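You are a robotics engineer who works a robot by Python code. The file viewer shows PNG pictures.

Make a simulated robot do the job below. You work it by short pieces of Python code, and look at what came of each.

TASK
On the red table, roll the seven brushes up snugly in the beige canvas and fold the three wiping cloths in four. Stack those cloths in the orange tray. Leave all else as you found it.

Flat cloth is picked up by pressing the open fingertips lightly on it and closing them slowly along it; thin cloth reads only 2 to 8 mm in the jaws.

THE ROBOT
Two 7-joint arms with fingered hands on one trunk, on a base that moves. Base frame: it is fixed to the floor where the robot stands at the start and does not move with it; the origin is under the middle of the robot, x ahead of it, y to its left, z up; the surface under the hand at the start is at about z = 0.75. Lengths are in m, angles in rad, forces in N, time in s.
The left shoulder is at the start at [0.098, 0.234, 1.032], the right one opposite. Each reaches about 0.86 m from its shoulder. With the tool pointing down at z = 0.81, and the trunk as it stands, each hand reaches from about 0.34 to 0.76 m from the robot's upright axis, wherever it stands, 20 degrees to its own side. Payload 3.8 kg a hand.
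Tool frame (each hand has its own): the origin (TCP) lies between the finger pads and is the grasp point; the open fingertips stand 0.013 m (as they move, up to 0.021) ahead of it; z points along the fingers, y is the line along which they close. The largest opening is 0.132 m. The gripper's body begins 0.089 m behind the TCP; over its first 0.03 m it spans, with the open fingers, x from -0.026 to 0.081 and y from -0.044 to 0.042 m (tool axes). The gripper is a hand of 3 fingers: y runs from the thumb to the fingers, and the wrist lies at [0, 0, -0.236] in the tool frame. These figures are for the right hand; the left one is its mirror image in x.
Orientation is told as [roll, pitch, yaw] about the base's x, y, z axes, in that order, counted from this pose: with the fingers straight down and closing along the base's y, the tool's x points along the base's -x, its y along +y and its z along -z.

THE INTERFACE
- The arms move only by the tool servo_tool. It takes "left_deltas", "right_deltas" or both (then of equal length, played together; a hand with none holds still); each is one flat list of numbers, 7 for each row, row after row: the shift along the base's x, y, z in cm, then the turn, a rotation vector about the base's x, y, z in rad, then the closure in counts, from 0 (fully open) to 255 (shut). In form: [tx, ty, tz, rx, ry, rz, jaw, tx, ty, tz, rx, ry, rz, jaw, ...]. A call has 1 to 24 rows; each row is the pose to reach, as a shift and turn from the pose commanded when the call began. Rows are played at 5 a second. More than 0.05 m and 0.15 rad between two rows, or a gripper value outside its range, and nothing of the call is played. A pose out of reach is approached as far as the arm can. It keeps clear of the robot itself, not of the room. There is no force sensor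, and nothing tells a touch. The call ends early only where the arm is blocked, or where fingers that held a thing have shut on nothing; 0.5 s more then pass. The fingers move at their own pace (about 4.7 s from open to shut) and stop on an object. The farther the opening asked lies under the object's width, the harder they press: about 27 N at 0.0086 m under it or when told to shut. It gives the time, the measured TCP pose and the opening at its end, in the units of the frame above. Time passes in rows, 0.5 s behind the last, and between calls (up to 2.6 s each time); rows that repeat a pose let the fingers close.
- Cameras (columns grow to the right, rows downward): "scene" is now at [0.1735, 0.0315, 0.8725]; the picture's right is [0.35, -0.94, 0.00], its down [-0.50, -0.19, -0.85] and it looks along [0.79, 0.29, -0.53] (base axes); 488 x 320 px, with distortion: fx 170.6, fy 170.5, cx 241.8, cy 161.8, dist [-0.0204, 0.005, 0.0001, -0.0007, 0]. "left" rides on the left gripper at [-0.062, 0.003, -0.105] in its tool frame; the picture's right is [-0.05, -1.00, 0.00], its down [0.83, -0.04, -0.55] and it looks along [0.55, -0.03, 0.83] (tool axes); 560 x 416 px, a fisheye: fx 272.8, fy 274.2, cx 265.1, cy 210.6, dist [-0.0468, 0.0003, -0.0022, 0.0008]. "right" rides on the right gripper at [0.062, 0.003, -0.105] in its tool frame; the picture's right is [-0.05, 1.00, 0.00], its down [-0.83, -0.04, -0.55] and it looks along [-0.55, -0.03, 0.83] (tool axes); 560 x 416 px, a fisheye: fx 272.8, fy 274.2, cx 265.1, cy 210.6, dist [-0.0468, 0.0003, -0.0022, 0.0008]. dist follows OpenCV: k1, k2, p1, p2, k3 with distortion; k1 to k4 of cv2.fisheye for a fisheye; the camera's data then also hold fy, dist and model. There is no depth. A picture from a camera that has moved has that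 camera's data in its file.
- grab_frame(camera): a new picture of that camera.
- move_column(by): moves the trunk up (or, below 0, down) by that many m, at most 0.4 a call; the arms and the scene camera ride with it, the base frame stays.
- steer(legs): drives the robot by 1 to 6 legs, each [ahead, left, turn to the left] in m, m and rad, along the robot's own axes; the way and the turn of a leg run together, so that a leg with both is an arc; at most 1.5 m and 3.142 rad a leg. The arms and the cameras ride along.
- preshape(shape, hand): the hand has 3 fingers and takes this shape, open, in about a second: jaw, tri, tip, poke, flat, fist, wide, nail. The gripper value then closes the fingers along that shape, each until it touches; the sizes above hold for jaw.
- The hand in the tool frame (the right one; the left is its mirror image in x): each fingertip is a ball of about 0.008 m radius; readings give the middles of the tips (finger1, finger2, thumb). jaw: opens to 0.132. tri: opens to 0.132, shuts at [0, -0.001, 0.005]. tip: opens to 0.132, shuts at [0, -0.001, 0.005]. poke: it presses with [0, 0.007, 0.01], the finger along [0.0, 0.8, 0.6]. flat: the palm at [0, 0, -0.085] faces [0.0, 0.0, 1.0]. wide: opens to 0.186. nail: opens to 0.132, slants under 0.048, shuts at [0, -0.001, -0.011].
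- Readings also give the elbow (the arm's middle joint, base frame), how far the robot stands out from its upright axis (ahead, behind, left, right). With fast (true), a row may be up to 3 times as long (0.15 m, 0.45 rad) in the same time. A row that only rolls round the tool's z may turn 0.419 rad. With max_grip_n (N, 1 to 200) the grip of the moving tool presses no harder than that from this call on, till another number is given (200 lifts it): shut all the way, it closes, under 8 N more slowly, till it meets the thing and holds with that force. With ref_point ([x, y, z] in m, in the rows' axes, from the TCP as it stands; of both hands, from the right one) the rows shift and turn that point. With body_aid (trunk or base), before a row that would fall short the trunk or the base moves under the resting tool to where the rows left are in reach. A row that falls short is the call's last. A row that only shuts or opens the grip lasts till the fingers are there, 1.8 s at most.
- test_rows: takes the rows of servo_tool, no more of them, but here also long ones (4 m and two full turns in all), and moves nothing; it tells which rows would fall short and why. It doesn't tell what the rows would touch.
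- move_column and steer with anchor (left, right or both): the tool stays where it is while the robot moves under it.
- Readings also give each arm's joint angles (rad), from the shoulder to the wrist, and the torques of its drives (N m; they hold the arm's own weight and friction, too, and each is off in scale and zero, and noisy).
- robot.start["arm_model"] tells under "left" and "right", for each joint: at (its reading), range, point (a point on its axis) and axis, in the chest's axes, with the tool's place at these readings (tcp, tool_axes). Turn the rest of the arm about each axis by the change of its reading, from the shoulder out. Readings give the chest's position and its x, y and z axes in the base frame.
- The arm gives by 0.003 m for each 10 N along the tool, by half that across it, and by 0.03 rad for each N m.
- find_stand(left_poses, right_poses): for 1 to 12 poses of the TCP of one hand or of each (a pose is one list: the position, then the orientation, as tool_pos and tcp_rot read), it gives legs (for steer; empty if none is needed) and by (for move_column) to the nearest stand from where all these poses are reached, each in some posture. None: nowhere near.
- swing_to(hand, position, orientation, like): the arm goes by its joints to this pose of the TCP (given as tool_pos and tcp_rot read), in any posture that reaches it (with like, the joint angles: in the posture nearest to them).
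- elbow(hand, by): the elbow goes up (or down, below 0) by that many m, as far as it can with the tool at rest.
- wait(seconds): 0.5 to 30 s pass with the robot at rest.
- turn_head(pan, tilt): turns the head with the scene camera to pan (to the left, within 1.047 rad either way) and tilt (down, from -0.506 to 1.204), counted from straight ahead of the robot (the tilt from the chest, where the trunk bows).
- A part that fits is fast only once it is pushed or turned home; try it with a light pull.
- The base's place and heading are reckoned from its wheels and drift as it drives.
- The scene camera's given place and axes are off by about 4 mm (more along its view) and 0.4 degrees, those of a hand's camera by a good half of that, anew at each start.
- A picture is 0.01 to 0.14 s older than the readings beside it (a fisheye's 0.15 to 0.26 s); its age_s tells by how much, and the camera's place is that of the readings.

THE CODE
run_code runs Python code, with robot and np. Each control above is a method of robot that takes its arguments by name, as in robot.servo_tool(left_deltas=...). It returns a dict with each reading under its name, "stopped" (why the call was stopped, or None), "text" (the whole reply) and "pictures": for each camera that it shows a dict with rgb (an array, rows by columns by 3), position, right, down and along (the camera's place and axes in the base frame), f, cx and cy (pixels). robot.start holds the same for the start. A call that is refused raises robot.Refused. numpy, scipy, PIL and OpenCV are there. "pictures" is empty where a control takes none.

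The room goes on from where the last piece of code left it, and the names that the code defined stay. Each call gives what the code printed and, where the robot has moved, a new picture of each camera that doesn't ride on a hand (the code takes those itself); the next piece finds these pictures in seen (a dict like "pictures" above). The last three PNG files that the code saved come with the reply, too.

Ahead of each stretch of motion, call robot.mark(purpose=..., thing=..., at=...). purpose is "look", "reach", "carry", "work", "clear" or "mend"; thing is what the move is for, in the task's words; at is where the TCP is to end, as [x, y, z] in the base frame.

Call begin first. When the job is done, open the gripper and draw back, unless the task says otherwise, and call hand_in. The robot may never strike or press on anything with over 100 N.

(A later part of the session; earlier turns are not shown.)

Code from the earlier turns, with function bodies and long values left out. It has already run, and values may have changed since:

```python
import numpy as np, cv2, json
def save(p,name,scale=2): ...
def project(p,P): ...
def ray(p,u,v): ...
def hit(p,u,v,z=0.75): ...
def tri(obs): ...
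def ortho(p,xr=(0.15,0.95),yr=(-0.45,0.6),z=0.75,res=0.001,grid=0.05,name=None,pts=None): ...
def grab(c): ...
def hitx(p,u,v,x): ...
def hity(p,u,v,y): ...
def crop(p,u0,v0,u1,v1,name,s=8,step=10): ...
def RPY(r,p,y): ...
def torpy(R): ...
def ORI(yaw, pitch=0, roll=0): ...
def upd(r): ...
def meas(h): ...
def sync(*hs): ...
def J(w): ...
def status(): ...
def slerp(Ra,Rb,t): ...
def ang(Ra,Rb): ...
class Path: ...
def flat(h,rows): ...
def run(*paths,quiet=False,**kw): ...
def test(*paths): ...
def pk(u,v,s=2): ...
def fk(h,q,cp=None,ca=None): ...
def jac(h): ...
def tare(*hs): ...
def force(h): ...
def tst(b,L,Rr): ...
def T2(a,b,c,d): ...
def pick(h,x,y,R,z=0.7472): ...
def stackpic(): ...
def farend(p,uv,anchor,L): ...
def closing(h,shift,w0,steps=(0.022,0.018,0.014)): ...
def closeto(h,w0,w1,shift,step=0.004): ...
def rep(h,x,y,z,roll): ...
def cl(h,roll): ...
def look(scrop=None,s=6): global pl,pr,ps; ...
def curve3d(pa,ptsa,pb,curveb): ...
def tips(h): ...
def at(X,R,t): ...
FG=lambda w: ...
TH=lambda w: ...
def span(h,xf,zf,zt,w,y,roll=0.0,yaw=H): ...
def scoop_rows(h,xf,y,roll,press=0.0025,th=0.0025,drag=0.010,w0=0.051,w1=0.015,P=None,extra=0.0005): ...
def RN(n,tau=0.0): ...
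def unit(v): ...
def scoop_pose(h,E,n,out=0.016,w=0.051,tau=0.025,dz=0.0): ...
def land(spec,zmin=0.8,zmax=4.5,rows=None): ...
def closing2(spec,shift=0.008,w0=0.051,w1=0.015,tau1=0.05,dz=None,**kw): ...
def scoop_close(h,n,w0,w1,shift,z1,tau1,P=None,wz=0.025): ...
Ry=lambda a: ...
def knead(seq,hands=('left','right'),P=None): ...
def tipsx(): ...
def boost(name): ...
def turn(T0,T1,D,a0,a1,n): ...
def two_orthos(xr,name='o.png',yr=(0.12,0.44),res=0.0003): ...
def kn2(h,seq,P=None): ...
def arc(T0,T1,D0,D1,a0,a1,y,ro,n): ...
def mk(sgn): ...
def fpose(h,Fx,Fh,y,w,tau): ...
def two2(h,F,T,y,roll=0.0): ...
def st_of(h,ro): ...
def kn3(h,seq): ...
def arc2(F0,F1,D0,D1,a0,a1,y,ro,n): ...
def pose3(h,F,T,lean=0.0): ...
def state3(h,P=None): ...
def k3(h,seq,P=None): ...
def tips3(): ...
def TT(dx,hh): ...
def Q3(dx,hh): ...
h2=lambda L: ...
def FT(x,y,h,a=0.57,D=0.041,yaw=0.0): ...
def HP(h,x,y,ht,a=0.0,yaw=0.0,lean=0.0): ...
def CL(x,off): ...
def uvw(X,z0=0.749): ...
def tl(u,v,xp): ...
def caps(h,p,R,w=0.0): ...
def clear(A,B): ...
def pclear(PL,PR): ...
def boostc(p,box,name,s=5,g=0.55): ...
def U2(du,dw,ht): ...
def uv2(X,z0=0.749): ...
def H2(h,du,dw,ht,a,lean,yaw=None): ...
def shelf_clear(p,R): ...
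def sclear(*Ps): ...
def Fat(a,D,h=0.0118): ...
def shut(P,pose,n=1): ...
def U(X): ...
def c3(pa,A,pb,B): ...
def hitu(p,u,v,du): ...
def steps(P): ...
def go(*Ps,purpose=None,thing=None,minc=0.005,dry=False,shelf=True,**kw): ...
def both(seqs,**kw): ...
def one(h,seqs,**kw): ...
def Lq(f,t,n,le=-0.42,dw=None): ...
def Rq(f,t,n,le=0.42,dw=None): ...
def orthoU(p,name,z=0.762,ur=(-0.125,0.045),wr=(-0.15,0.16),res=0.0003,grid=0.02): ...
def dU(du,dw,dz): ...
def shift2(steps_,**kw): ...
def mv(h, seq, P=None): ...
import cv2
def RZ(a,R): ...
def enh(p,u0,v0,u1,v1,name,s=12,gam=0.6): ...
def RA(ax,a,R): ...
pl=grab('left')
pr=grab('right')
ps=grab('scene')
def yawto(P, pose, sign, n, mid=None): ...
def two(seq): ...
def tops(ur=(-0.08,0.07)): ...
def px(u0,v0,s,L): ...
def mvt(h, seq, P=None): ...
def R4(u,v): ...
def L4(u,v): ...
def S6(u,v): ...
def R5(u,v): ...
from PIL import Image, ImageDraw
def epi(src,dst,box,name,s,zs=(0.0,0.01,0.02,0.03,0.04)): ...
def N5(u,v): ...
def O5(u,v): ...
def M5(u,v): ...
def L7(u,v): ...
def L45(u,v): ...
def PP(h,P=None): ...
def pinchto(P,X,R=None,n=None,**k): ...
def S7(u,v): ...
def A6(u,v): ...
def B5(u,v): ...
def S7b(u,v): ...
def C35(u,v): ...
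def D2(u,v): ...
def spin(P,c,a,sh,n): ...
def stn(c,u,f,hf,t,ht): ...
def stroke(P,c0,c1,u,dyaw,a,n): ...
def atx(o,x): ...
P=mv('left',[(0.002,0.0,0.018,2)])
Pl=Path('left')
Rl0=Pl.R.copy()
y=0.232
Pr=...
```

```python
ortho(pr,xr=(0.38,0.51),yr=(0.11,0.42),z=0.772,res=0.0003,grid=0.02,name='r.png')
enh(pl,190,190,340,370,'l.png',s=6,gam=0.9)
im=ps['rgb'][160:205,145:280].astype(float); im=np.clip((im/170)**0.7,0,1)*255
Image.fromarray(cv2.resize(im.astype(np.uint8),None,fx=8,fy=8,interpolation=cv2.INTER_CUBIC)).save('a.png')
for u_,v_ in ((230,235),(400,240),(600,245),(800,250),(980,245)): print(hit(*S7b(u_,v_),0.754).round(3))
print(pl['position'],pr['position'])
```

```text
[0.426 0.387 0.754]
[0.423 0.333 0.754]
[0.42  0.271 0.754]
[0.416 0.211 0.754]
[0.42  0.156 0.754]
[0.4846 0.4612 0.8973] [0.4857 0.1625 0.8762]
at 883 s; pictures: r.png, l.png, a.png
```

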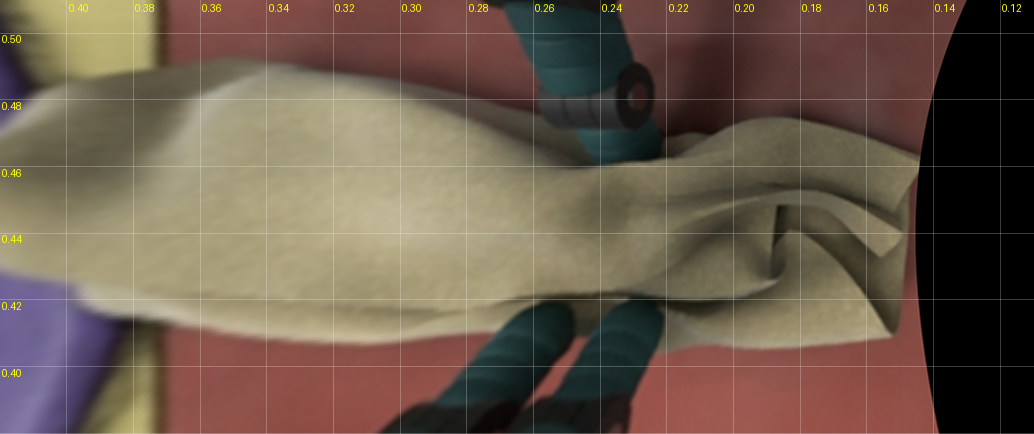

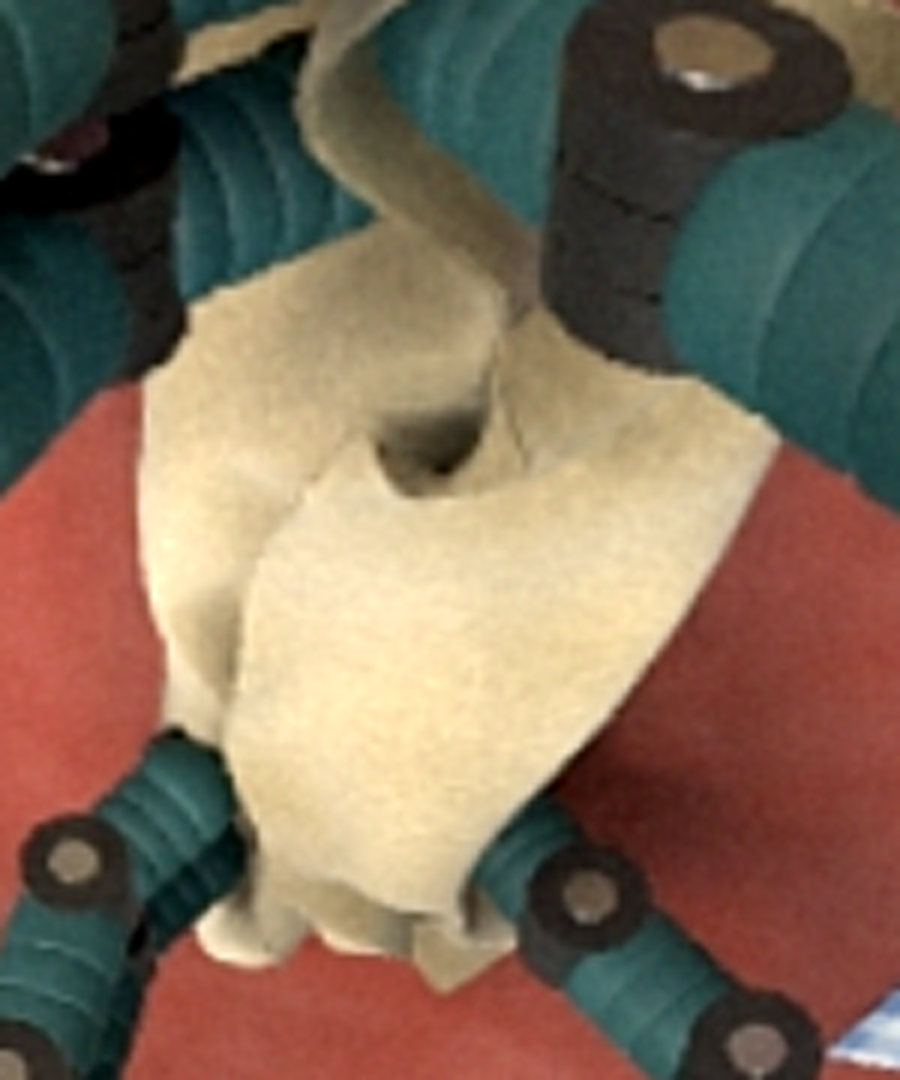

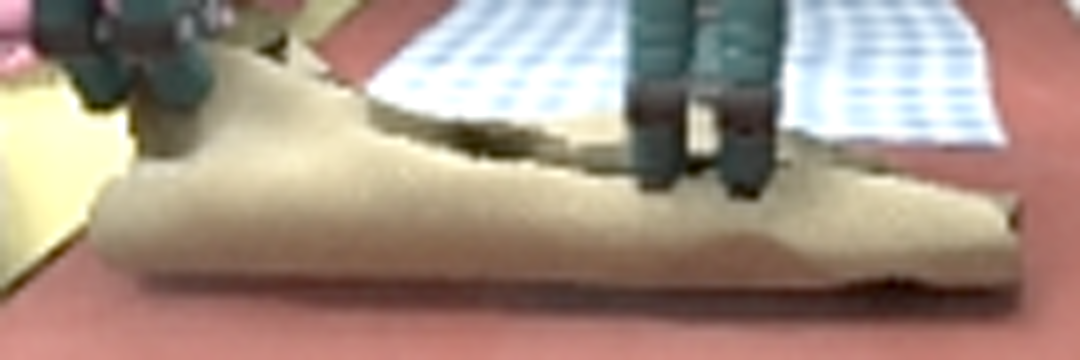

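```python
Pl=Path('left'); Rl0=Pl.R.copy()
for X,t,n in (((0.467,0.398,0.036),0.0,3),((0.472,0.398,0.022),0.0,3)): pinchto(Pl,X,RA([0,1,0],t,Rl0),n=n)
Pr=mv('right',[(0,0,0.002,2)])
go(Pl,Pr,purpose='mend',thing='beige canvas',max_grip_n=10)
look((130,160,290,220),s=7)
enh(pl,170,110,380,370,'l.png',s=4,gam=0.9)
```

```text
hands (0.0643, 12, 12) shelf 0.0145 steps [array([0.005, 0.   ]), array([0.001, 0.   ])] rows 6 reach True
left F [0.4646 0.3974 0.0247] dh 0.0 T [0.4773 0.3973 0.0226] w 0.0011 errz -0.0
right F [0.4224 0.2314 0.0374] dh -0.0003 T [0.4656 0.2314 0.0193] w 0.0304 errz 2.3
at 887 s; pictures: scene, r.png, a.png, l.png
```

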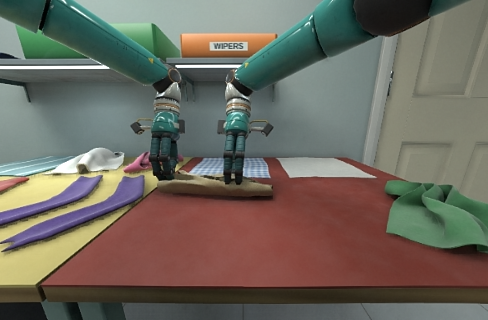

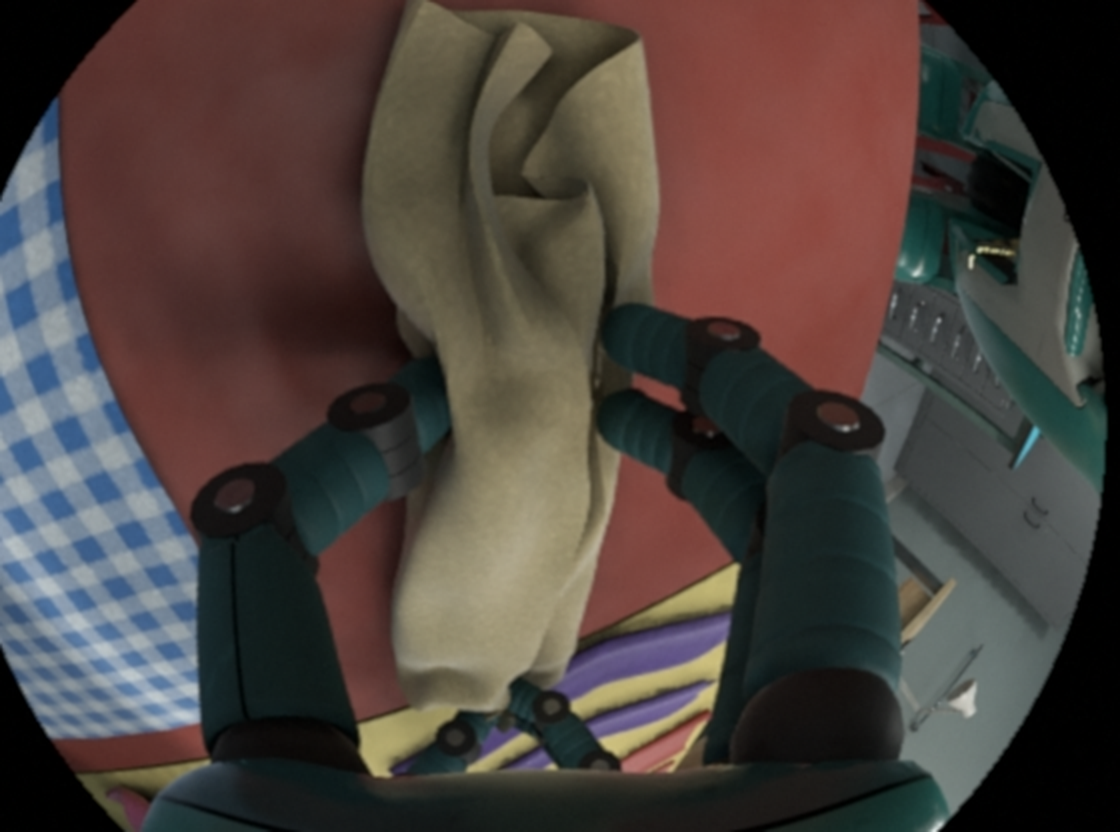

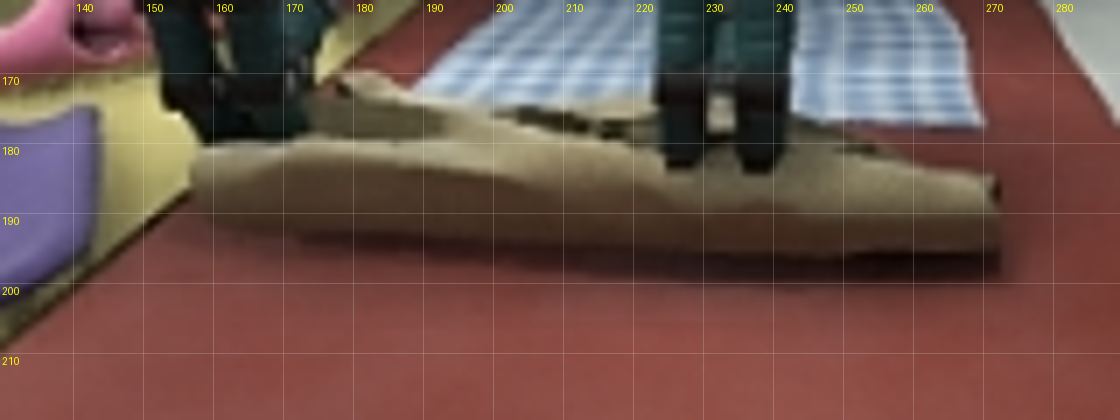

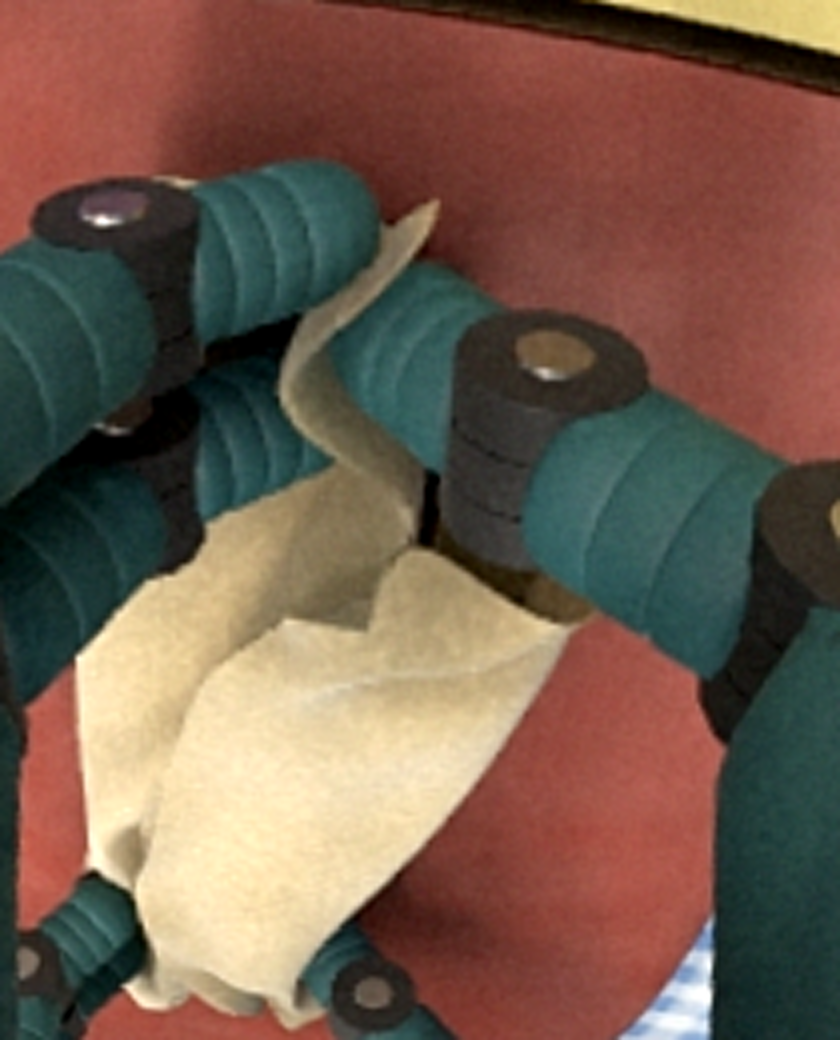

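```python
P=Path('left'); Ra=P.R.copy(); F=P.p+Ra@FG(0)
R1=RA([0,1,0],-0.08,Ra)
P.to(at(F+[0.001,0,0.002],R1,FG(0.012)),R1,J(0.012),n=1).hold(1)
R2=RA([0,1,0],-0.2,Ra)
P.to(at(F+[0.0,0.004,0.018],R2,FG(0.024)),R2,J(0.024),n=3)
P.to(*pose3('left',(0.436,0.375,0.070),(0.497,0.368,0.074),0.08),n=4)
go(P,purpose='mend',thing='beige canvas')
look((130,160,290,220),s=7)
enh(pl,170,90,380,350,'l.png',s=4,gam=0.9)
ortho(pr,xr=(0.38,0.51),yr=(0.11,0.42),z=0.78,res=0.0003,grid=0.02,name='r.png')
```

```text
hands (0.0645, 12, 12) shelf 0.0245 steps [array([0.012, 0.08 ])] rows 9 reach True
left F [0.4351 0.3746 0.0704] dh -0.0019 T [0.4956 0.3672 0.0742] w 0.0439 errz 0.5
right F [0.4223 0.2314 0.0373] dh -0.0003 T [0.4655 0.2314 0.0192] w 0.0304 errz 2.2
at 890 s; pictures: scene, a.png, l.png, r.png
```

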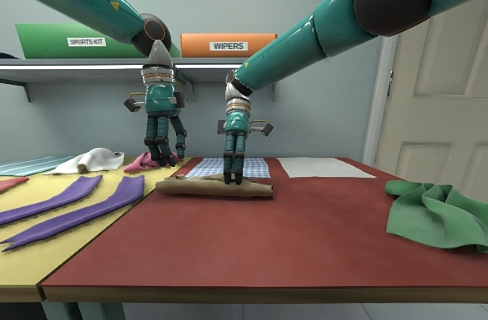

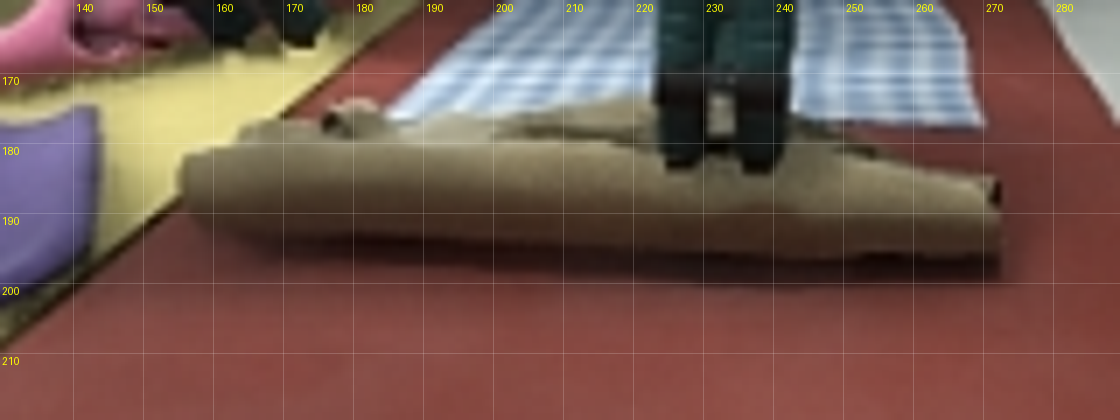

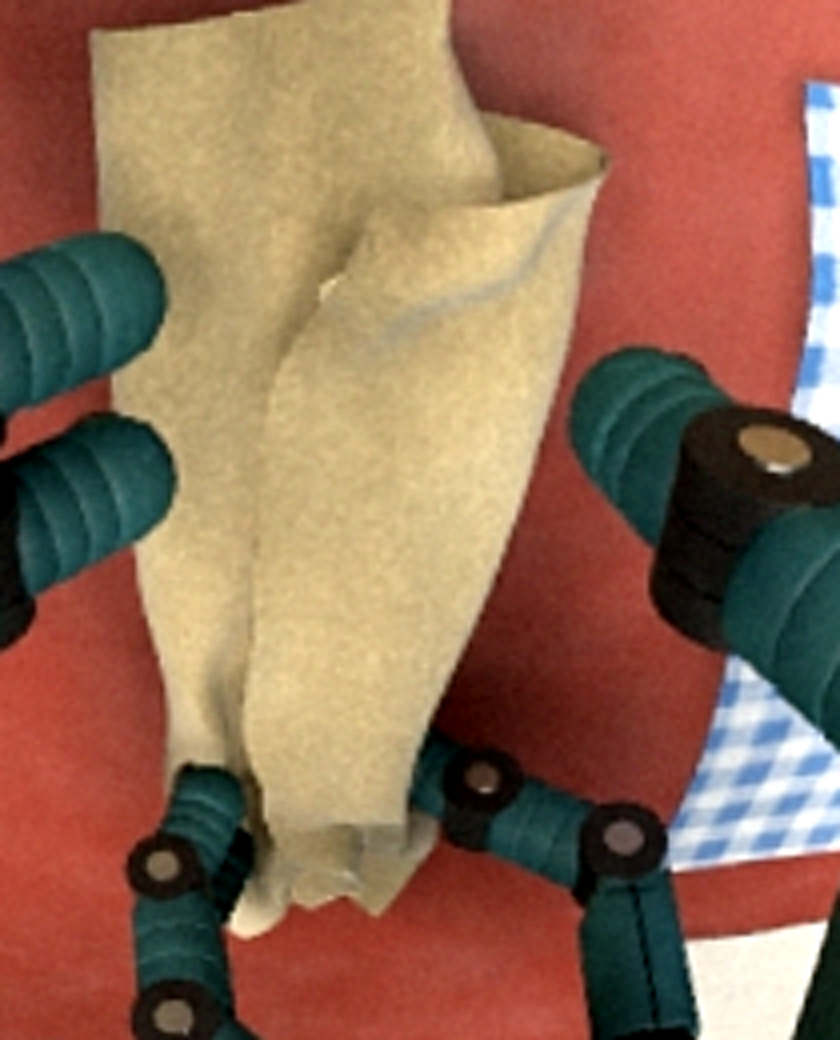

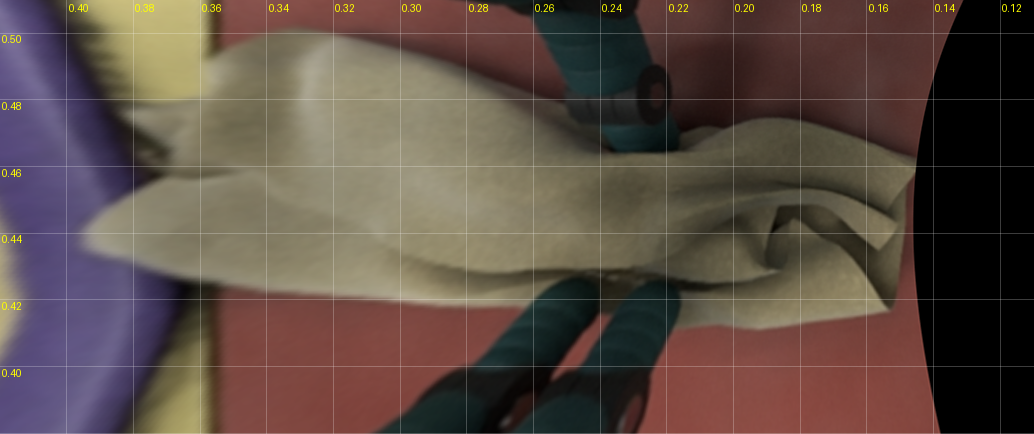

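```python
def E4(u,v): return (pl,170+u/4-0.375,90+v/4-0.375)
src=[E4(375,208),E4(322,290),E4(275,370),E4(255,560),E4(500,203),E4(603,160)]
for o in src: print([ (hit(*o,0.75+z)[:2]).round(3).tolist() for z in (0.02,0.03,0.04)])
epi(src,ps,(152,165,222,198),'a.png',15,zs=(0.02,0.03,0.04))
ortho(pl,xr=(0.40,0.52),yr=(0.22,0.43),z=0.78,res=0.0002,grid=0.01,name='l.png')
enh(pr,190,270,320,370,'r.png',s=8,gam=0.9)
```

```text
[[0.466, 0.374], [0.466, 0.379], [0.466, 0.383]]
[[0.457, 0.361], [0.457, 0.366], [0.458, 0.371]]
[[0.447, 0.346], [0.449, 0.353], [0.45, 0.359]]
[[0.438, 0.304], [0.44, 0.313], [0.442, 0.322]]
[[0.485, 0.374], [0.484, 0.378], [0.483, 0.383]]
[[0.502, 0.38], [0.499, 0.384], [0.497, 0.388]]
at 890 s; pictures: a.png, l.png, r.png
```

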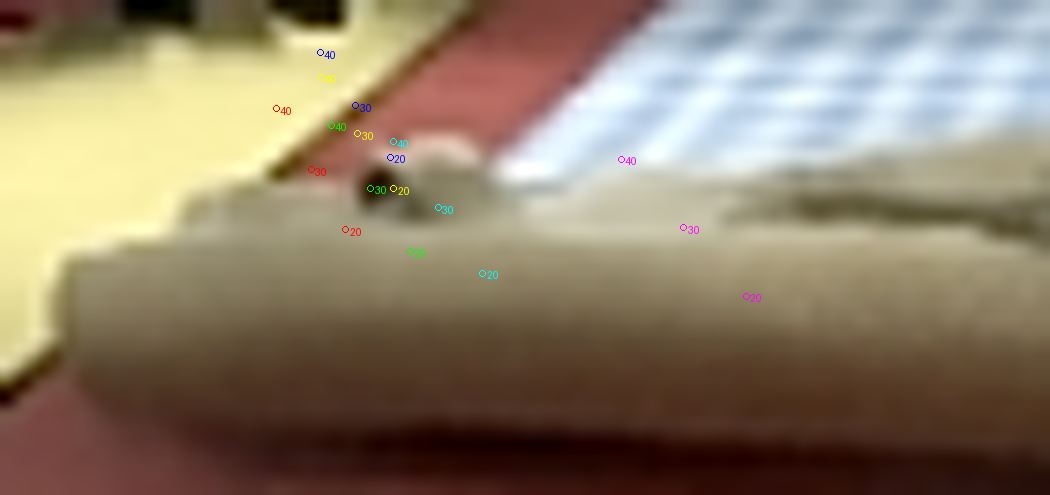

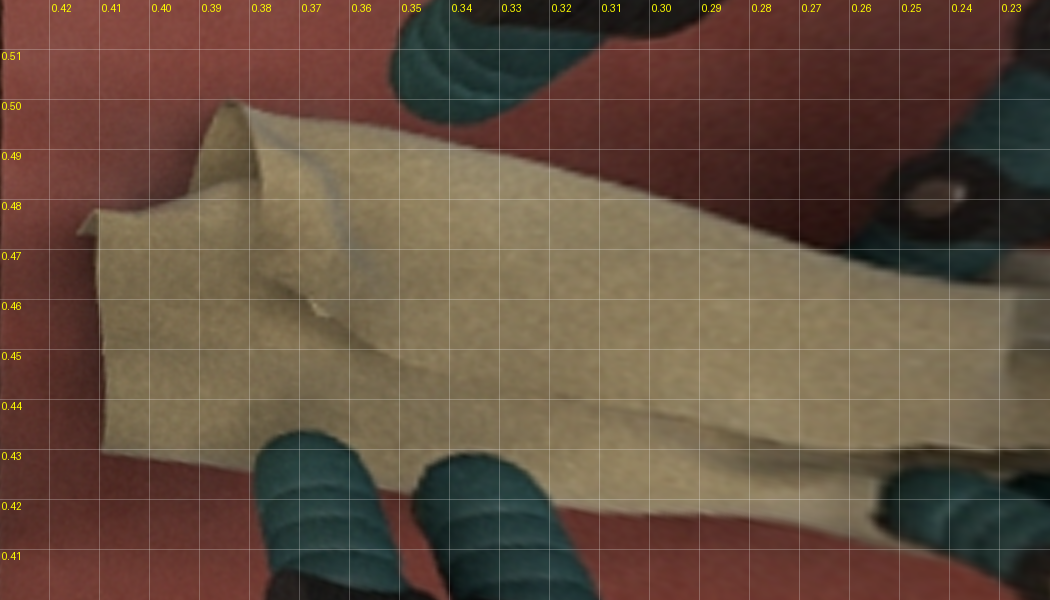

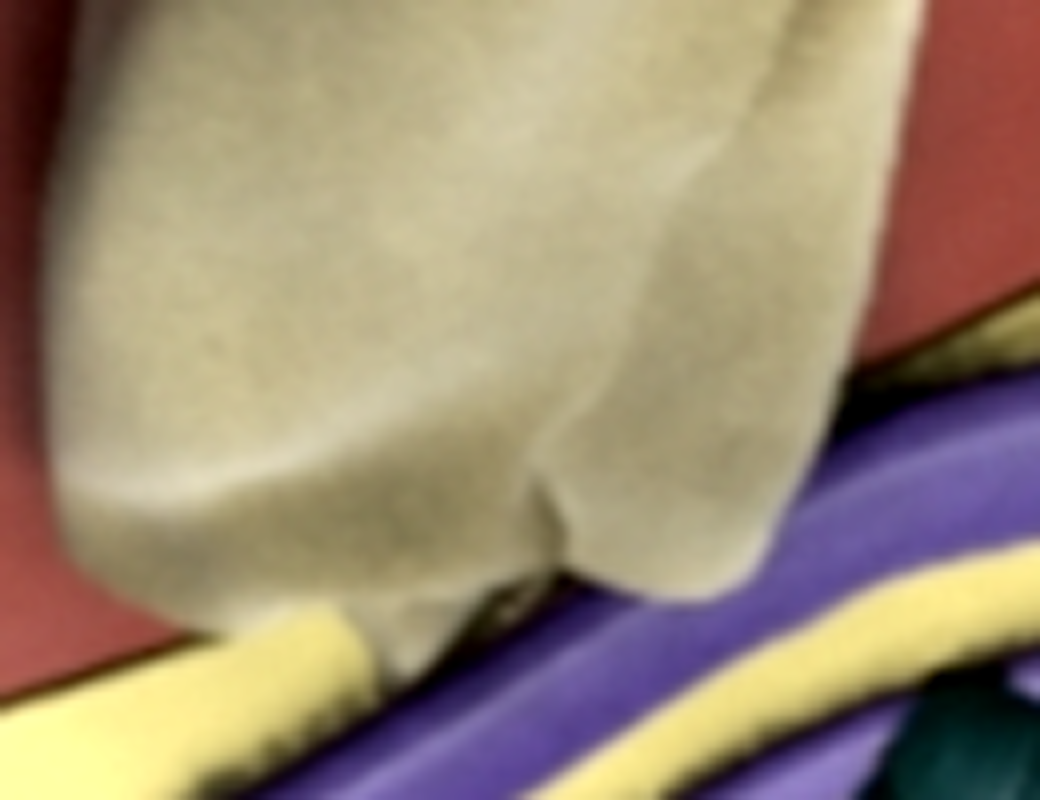

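```python
P=k3('left',[((0.441,0.356,0.050),(0.503,0.351,0.048),0.08,3),((0.445,0.354,0.0385),(0.501,0.350,0.033),0.08,2),((0.452,0.353,0.038),(0.484,0.351,0.036),0.08,4),((0.455,0.353,0.038),(0.478,0.351,0.037),0.08,2)]); P.hold(3,255)
go(P,purpose='mend',thing='beige canvas',max_grip_n=15)
look((130,160,290,220),s=7)
enh(pl,170,90,380,350,'l.png',s=4,gam=0.9)
```

```text
hands (0.0258, 12, 12) shelf 0.0414 steps [array([0.01 , 0.036])] rows 14 reach True
left F [0.4637 0.352  0.0372] dh -0.0033 T [0.4691 0.3516 0.0388] w 0.0 errz 0.2
right F [0.4223 0.2314 0.0373] dh -0.0003 T [0.4655 0.2314 0.0192] w 0.0304 errz 2.2
at 898 s; pictures: scene, r.png, a.png, l.png
```

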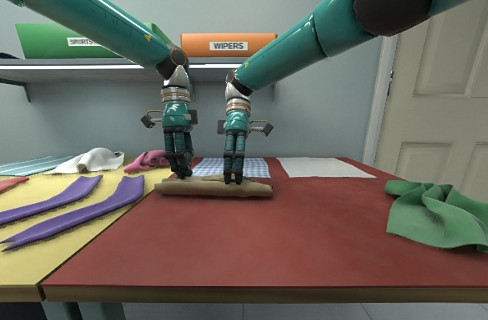

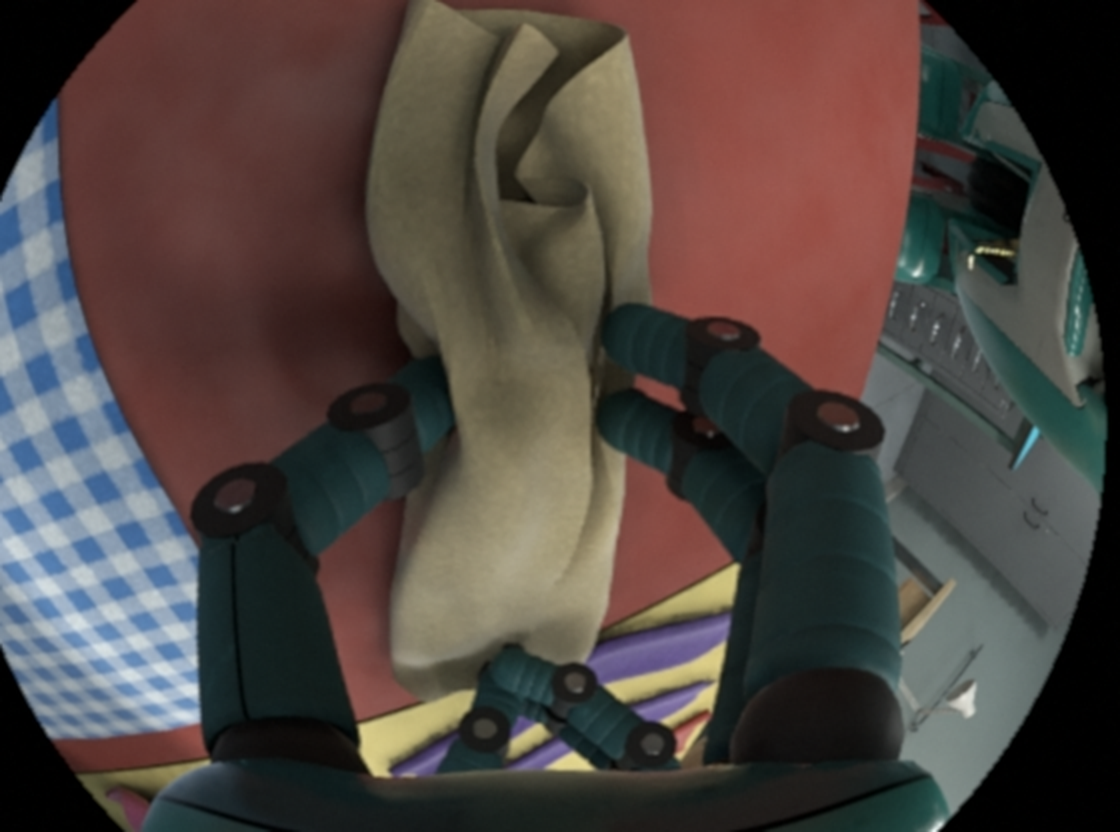

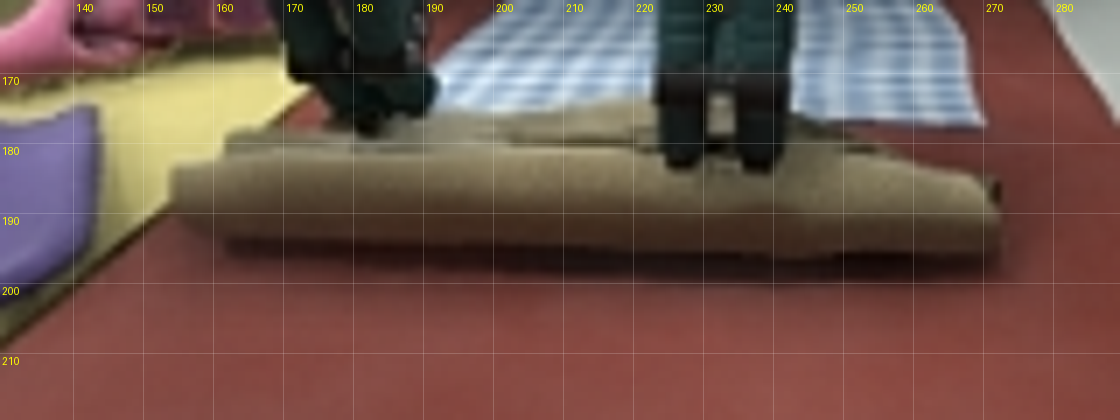

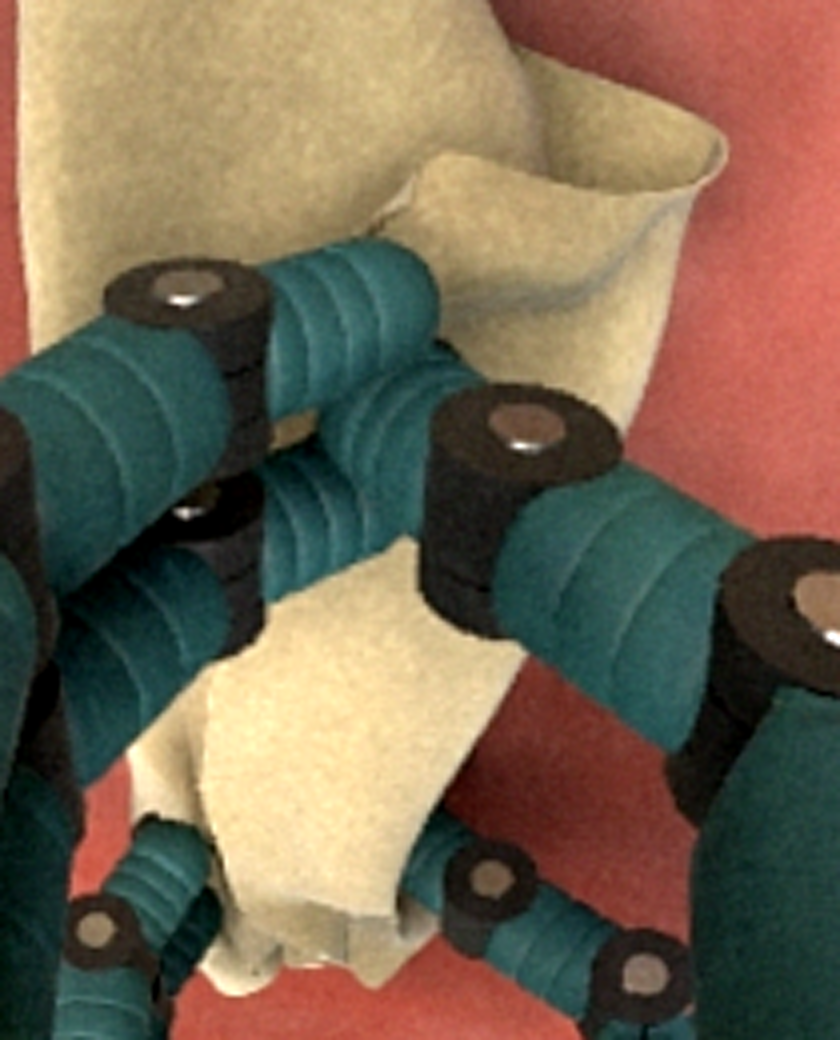

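```python
P=Path('left')
P.to(*pose3('left',(0.445,0.350,0.056),(0.488,0.348,0.058),0.08),n=1); P.rows[-1]=(Path('left').p+[0,0,0.012],Path('left').R,J(0.008)); P.p,P.R,P.j=P.rows[-1]
P.to(*pose3('left',(0.425,0.343,0.060),(0.500,0.341,0.062),0.1),n=5)
k3('left',[((0.400,0.338,0.040),(0.512,0.338,0.044),0.1,5),((0.400,0.336,0.016),(0.510,0.336,0.023),0.1,3),((0.410,0.336,0.015),(0.476,0.336,0.023),0.1,8)],P); P.hold(1)
go(P,purpose='mend',thing='beige canvas',max_grip_n=4)
look((130,160,290,220),s=7)
```

```text
hands (0.0283, 12, 12) shelf 0.0482 steps [array([0.012, 0.027])] rows 23 reach True
left F [0.4103 0.3361 0.016 ] dh -0.0032 T [0.4715 0.3359 0.0234] w 0.0472 errz 0.2
right F [0.4223 0.2314 0.0372] dh -0.0003 T [0.4646 0.231  0.0192] w 0.0302 errz 2.1
at 906 s; pictures: scene, r.png, l.png, a.png
```

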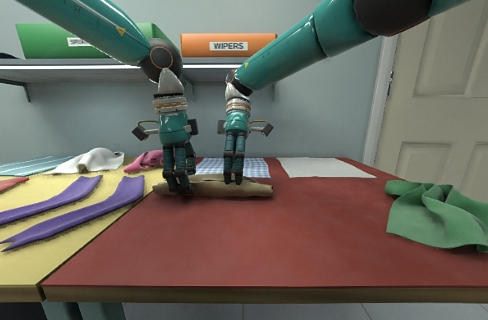

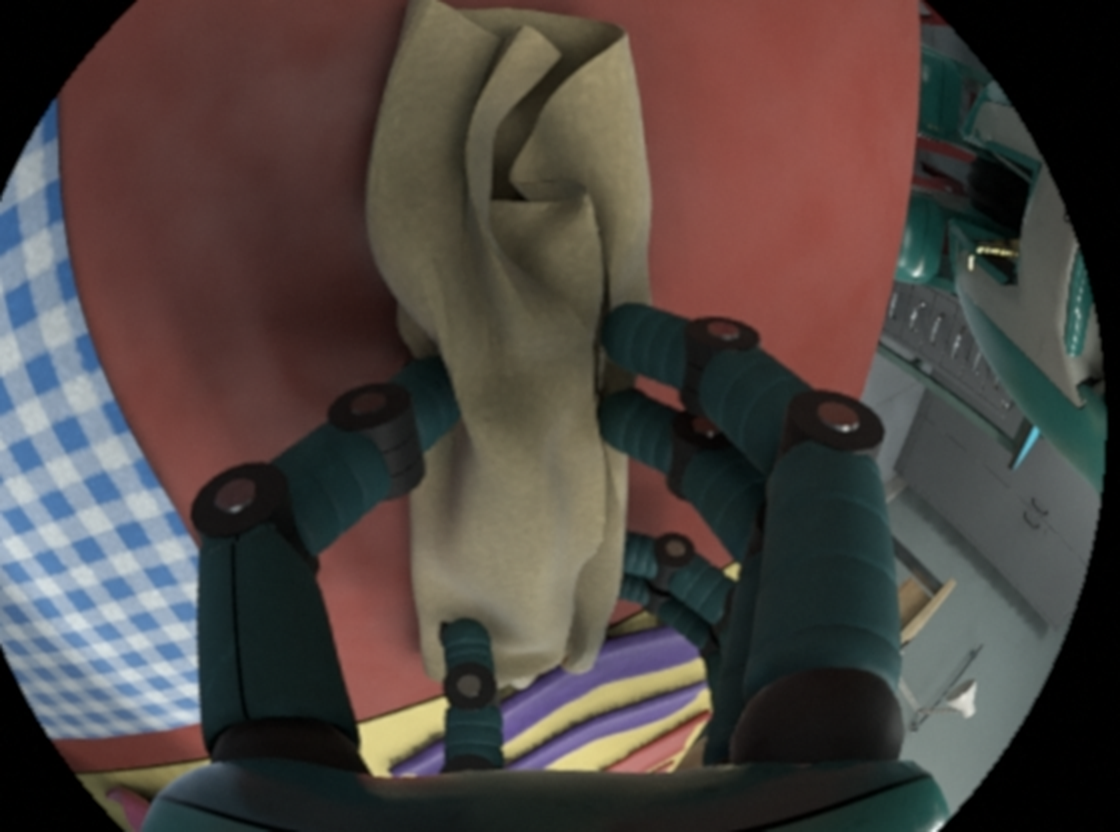

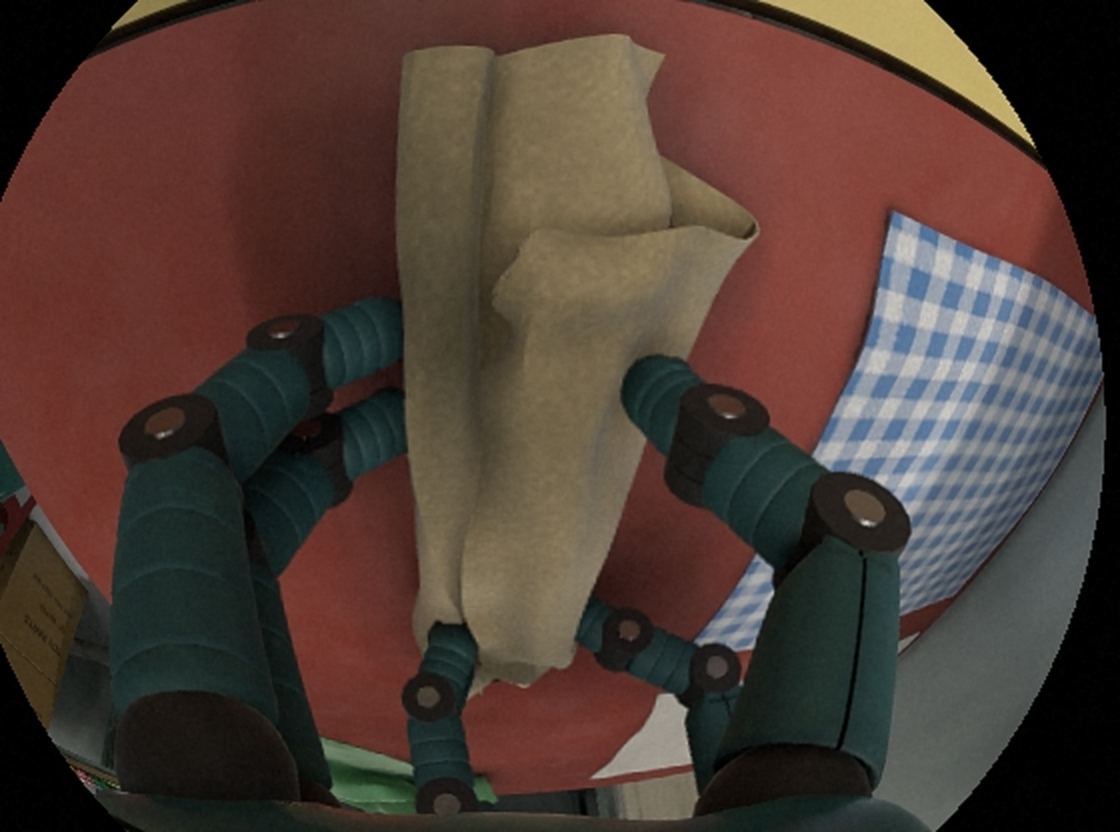

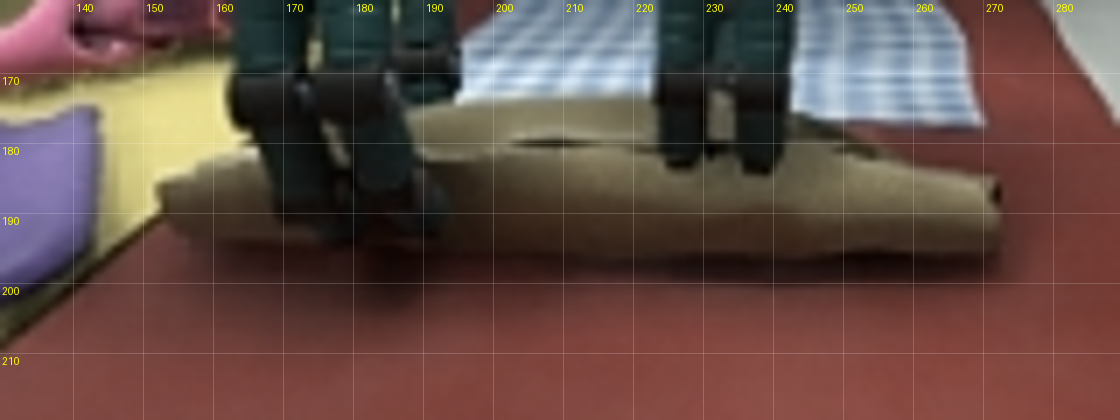

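```python
import inspect
tips3()
look((130,160,290,220),s=7)
```

```text
left F [0.4103 0.3361 0.016 ] dh -0.0032 T [0.4715 0.3359 0.0234] w 0.0472 errz 0.2
right F [0.4223 0.2314 0.0372] dh -0.0003 T [0.4646 0.231  0.0192] w 0.0302 errz 2.1
at 906 s; pictures: r.png, l.png, a.png
```

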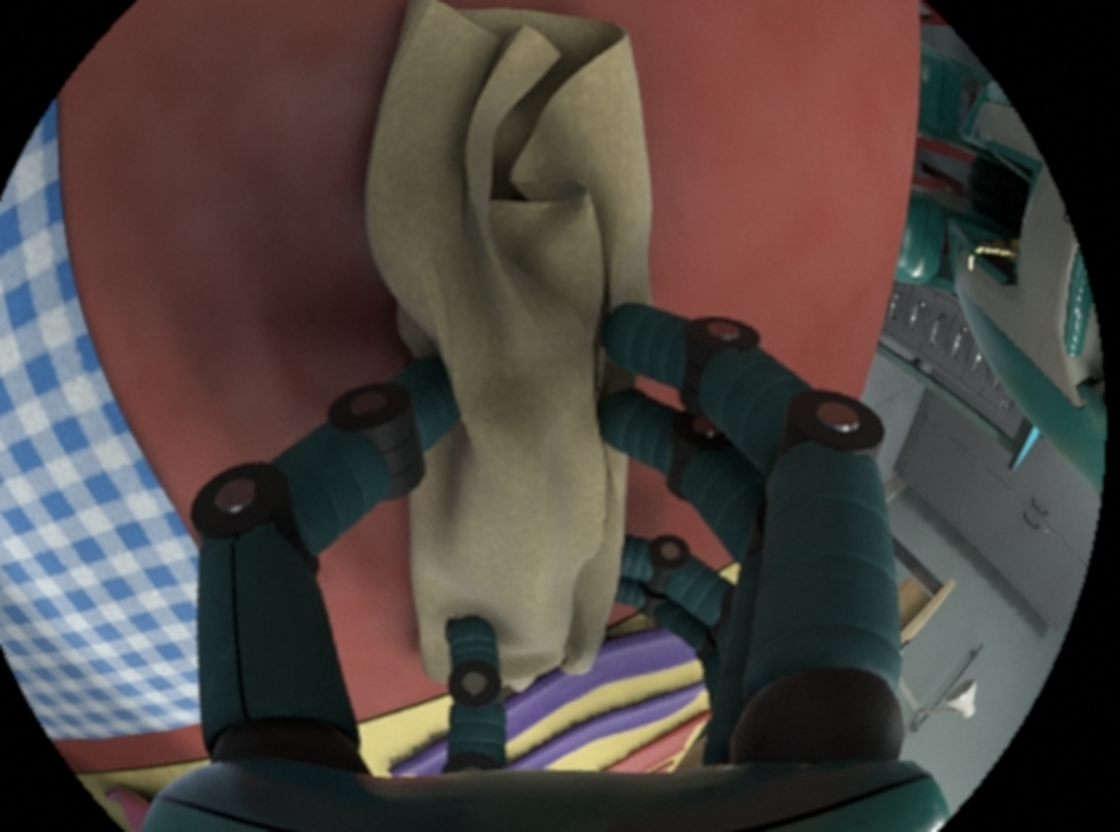

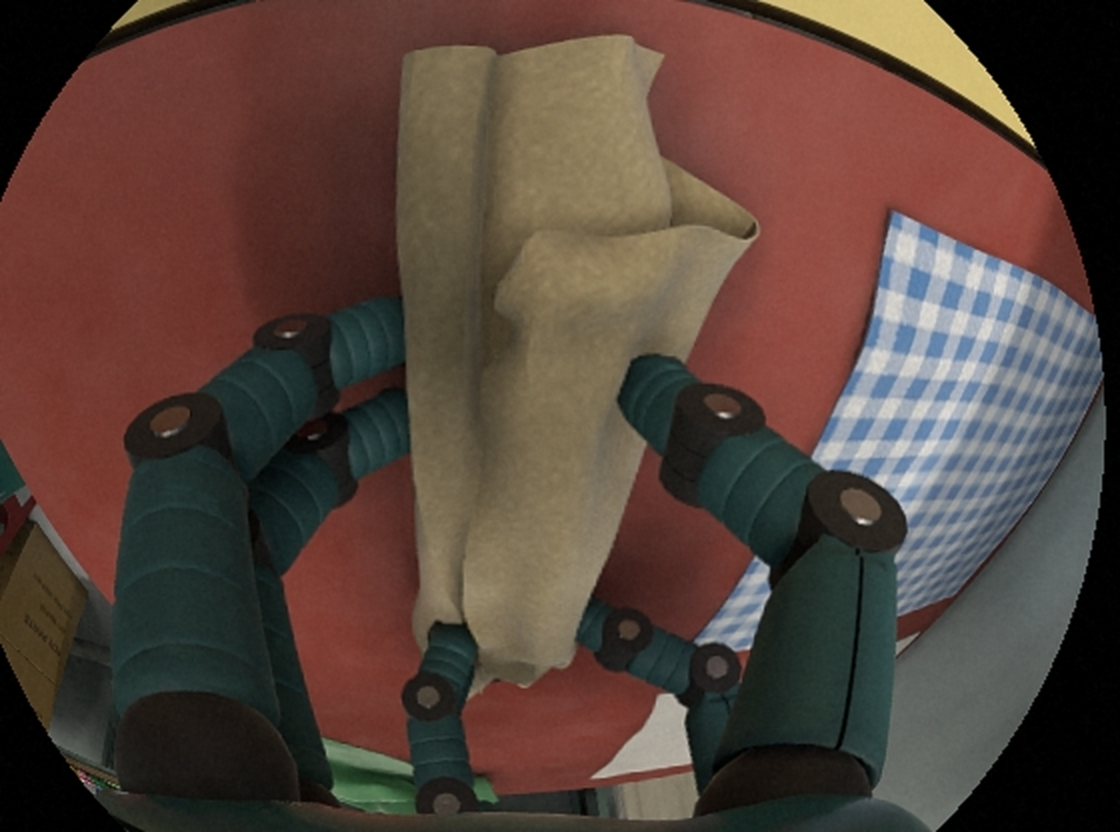

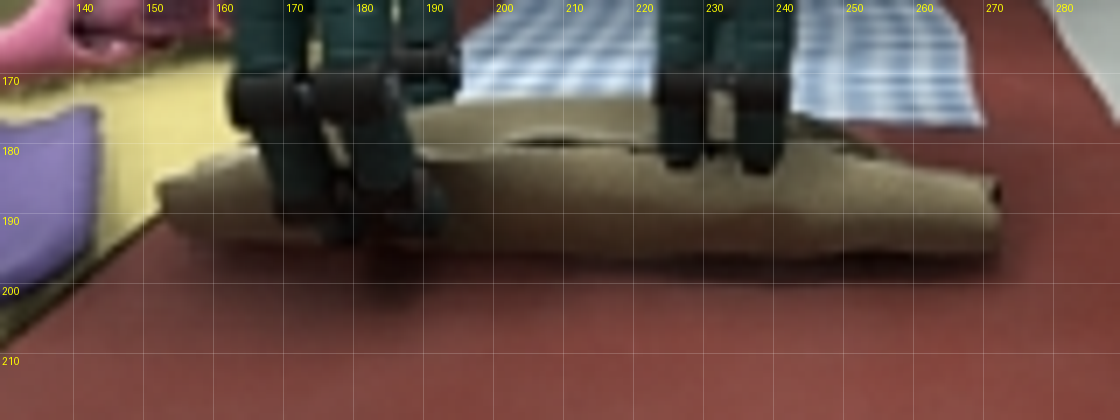

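```python
PL=k3('left',[((0.410,0.336,0.017),(0.468,0.336,0.031),0.1,3),((0.410,0.336,0.019),(0.461,0.336,0.040),0.1,3),((0.410,0.336,0.021),(0.452,0.336,0.045),0.1,3)])
go(PL,purpose='work',thing='beige canvas')
look((130,160,290,220),s=7)
```

```text
hands (0.0468, 12, 12) shelf 0.1365 steps [array([0.002, 0.053])] rows 9 reach True
left F [0.4102 0.3366 0.0217] dh -0.0026 T [0.4514 0.3366 0.0449] w 0.0319 errz -0.0
right F [0.4226 0.2316 0.0372] dh -0.0003 T [0.4649 0.2313 0.0192] w 0.0302 errz 2.1
at 909 s; pictures: scene, r.png, l.png, a.png
```

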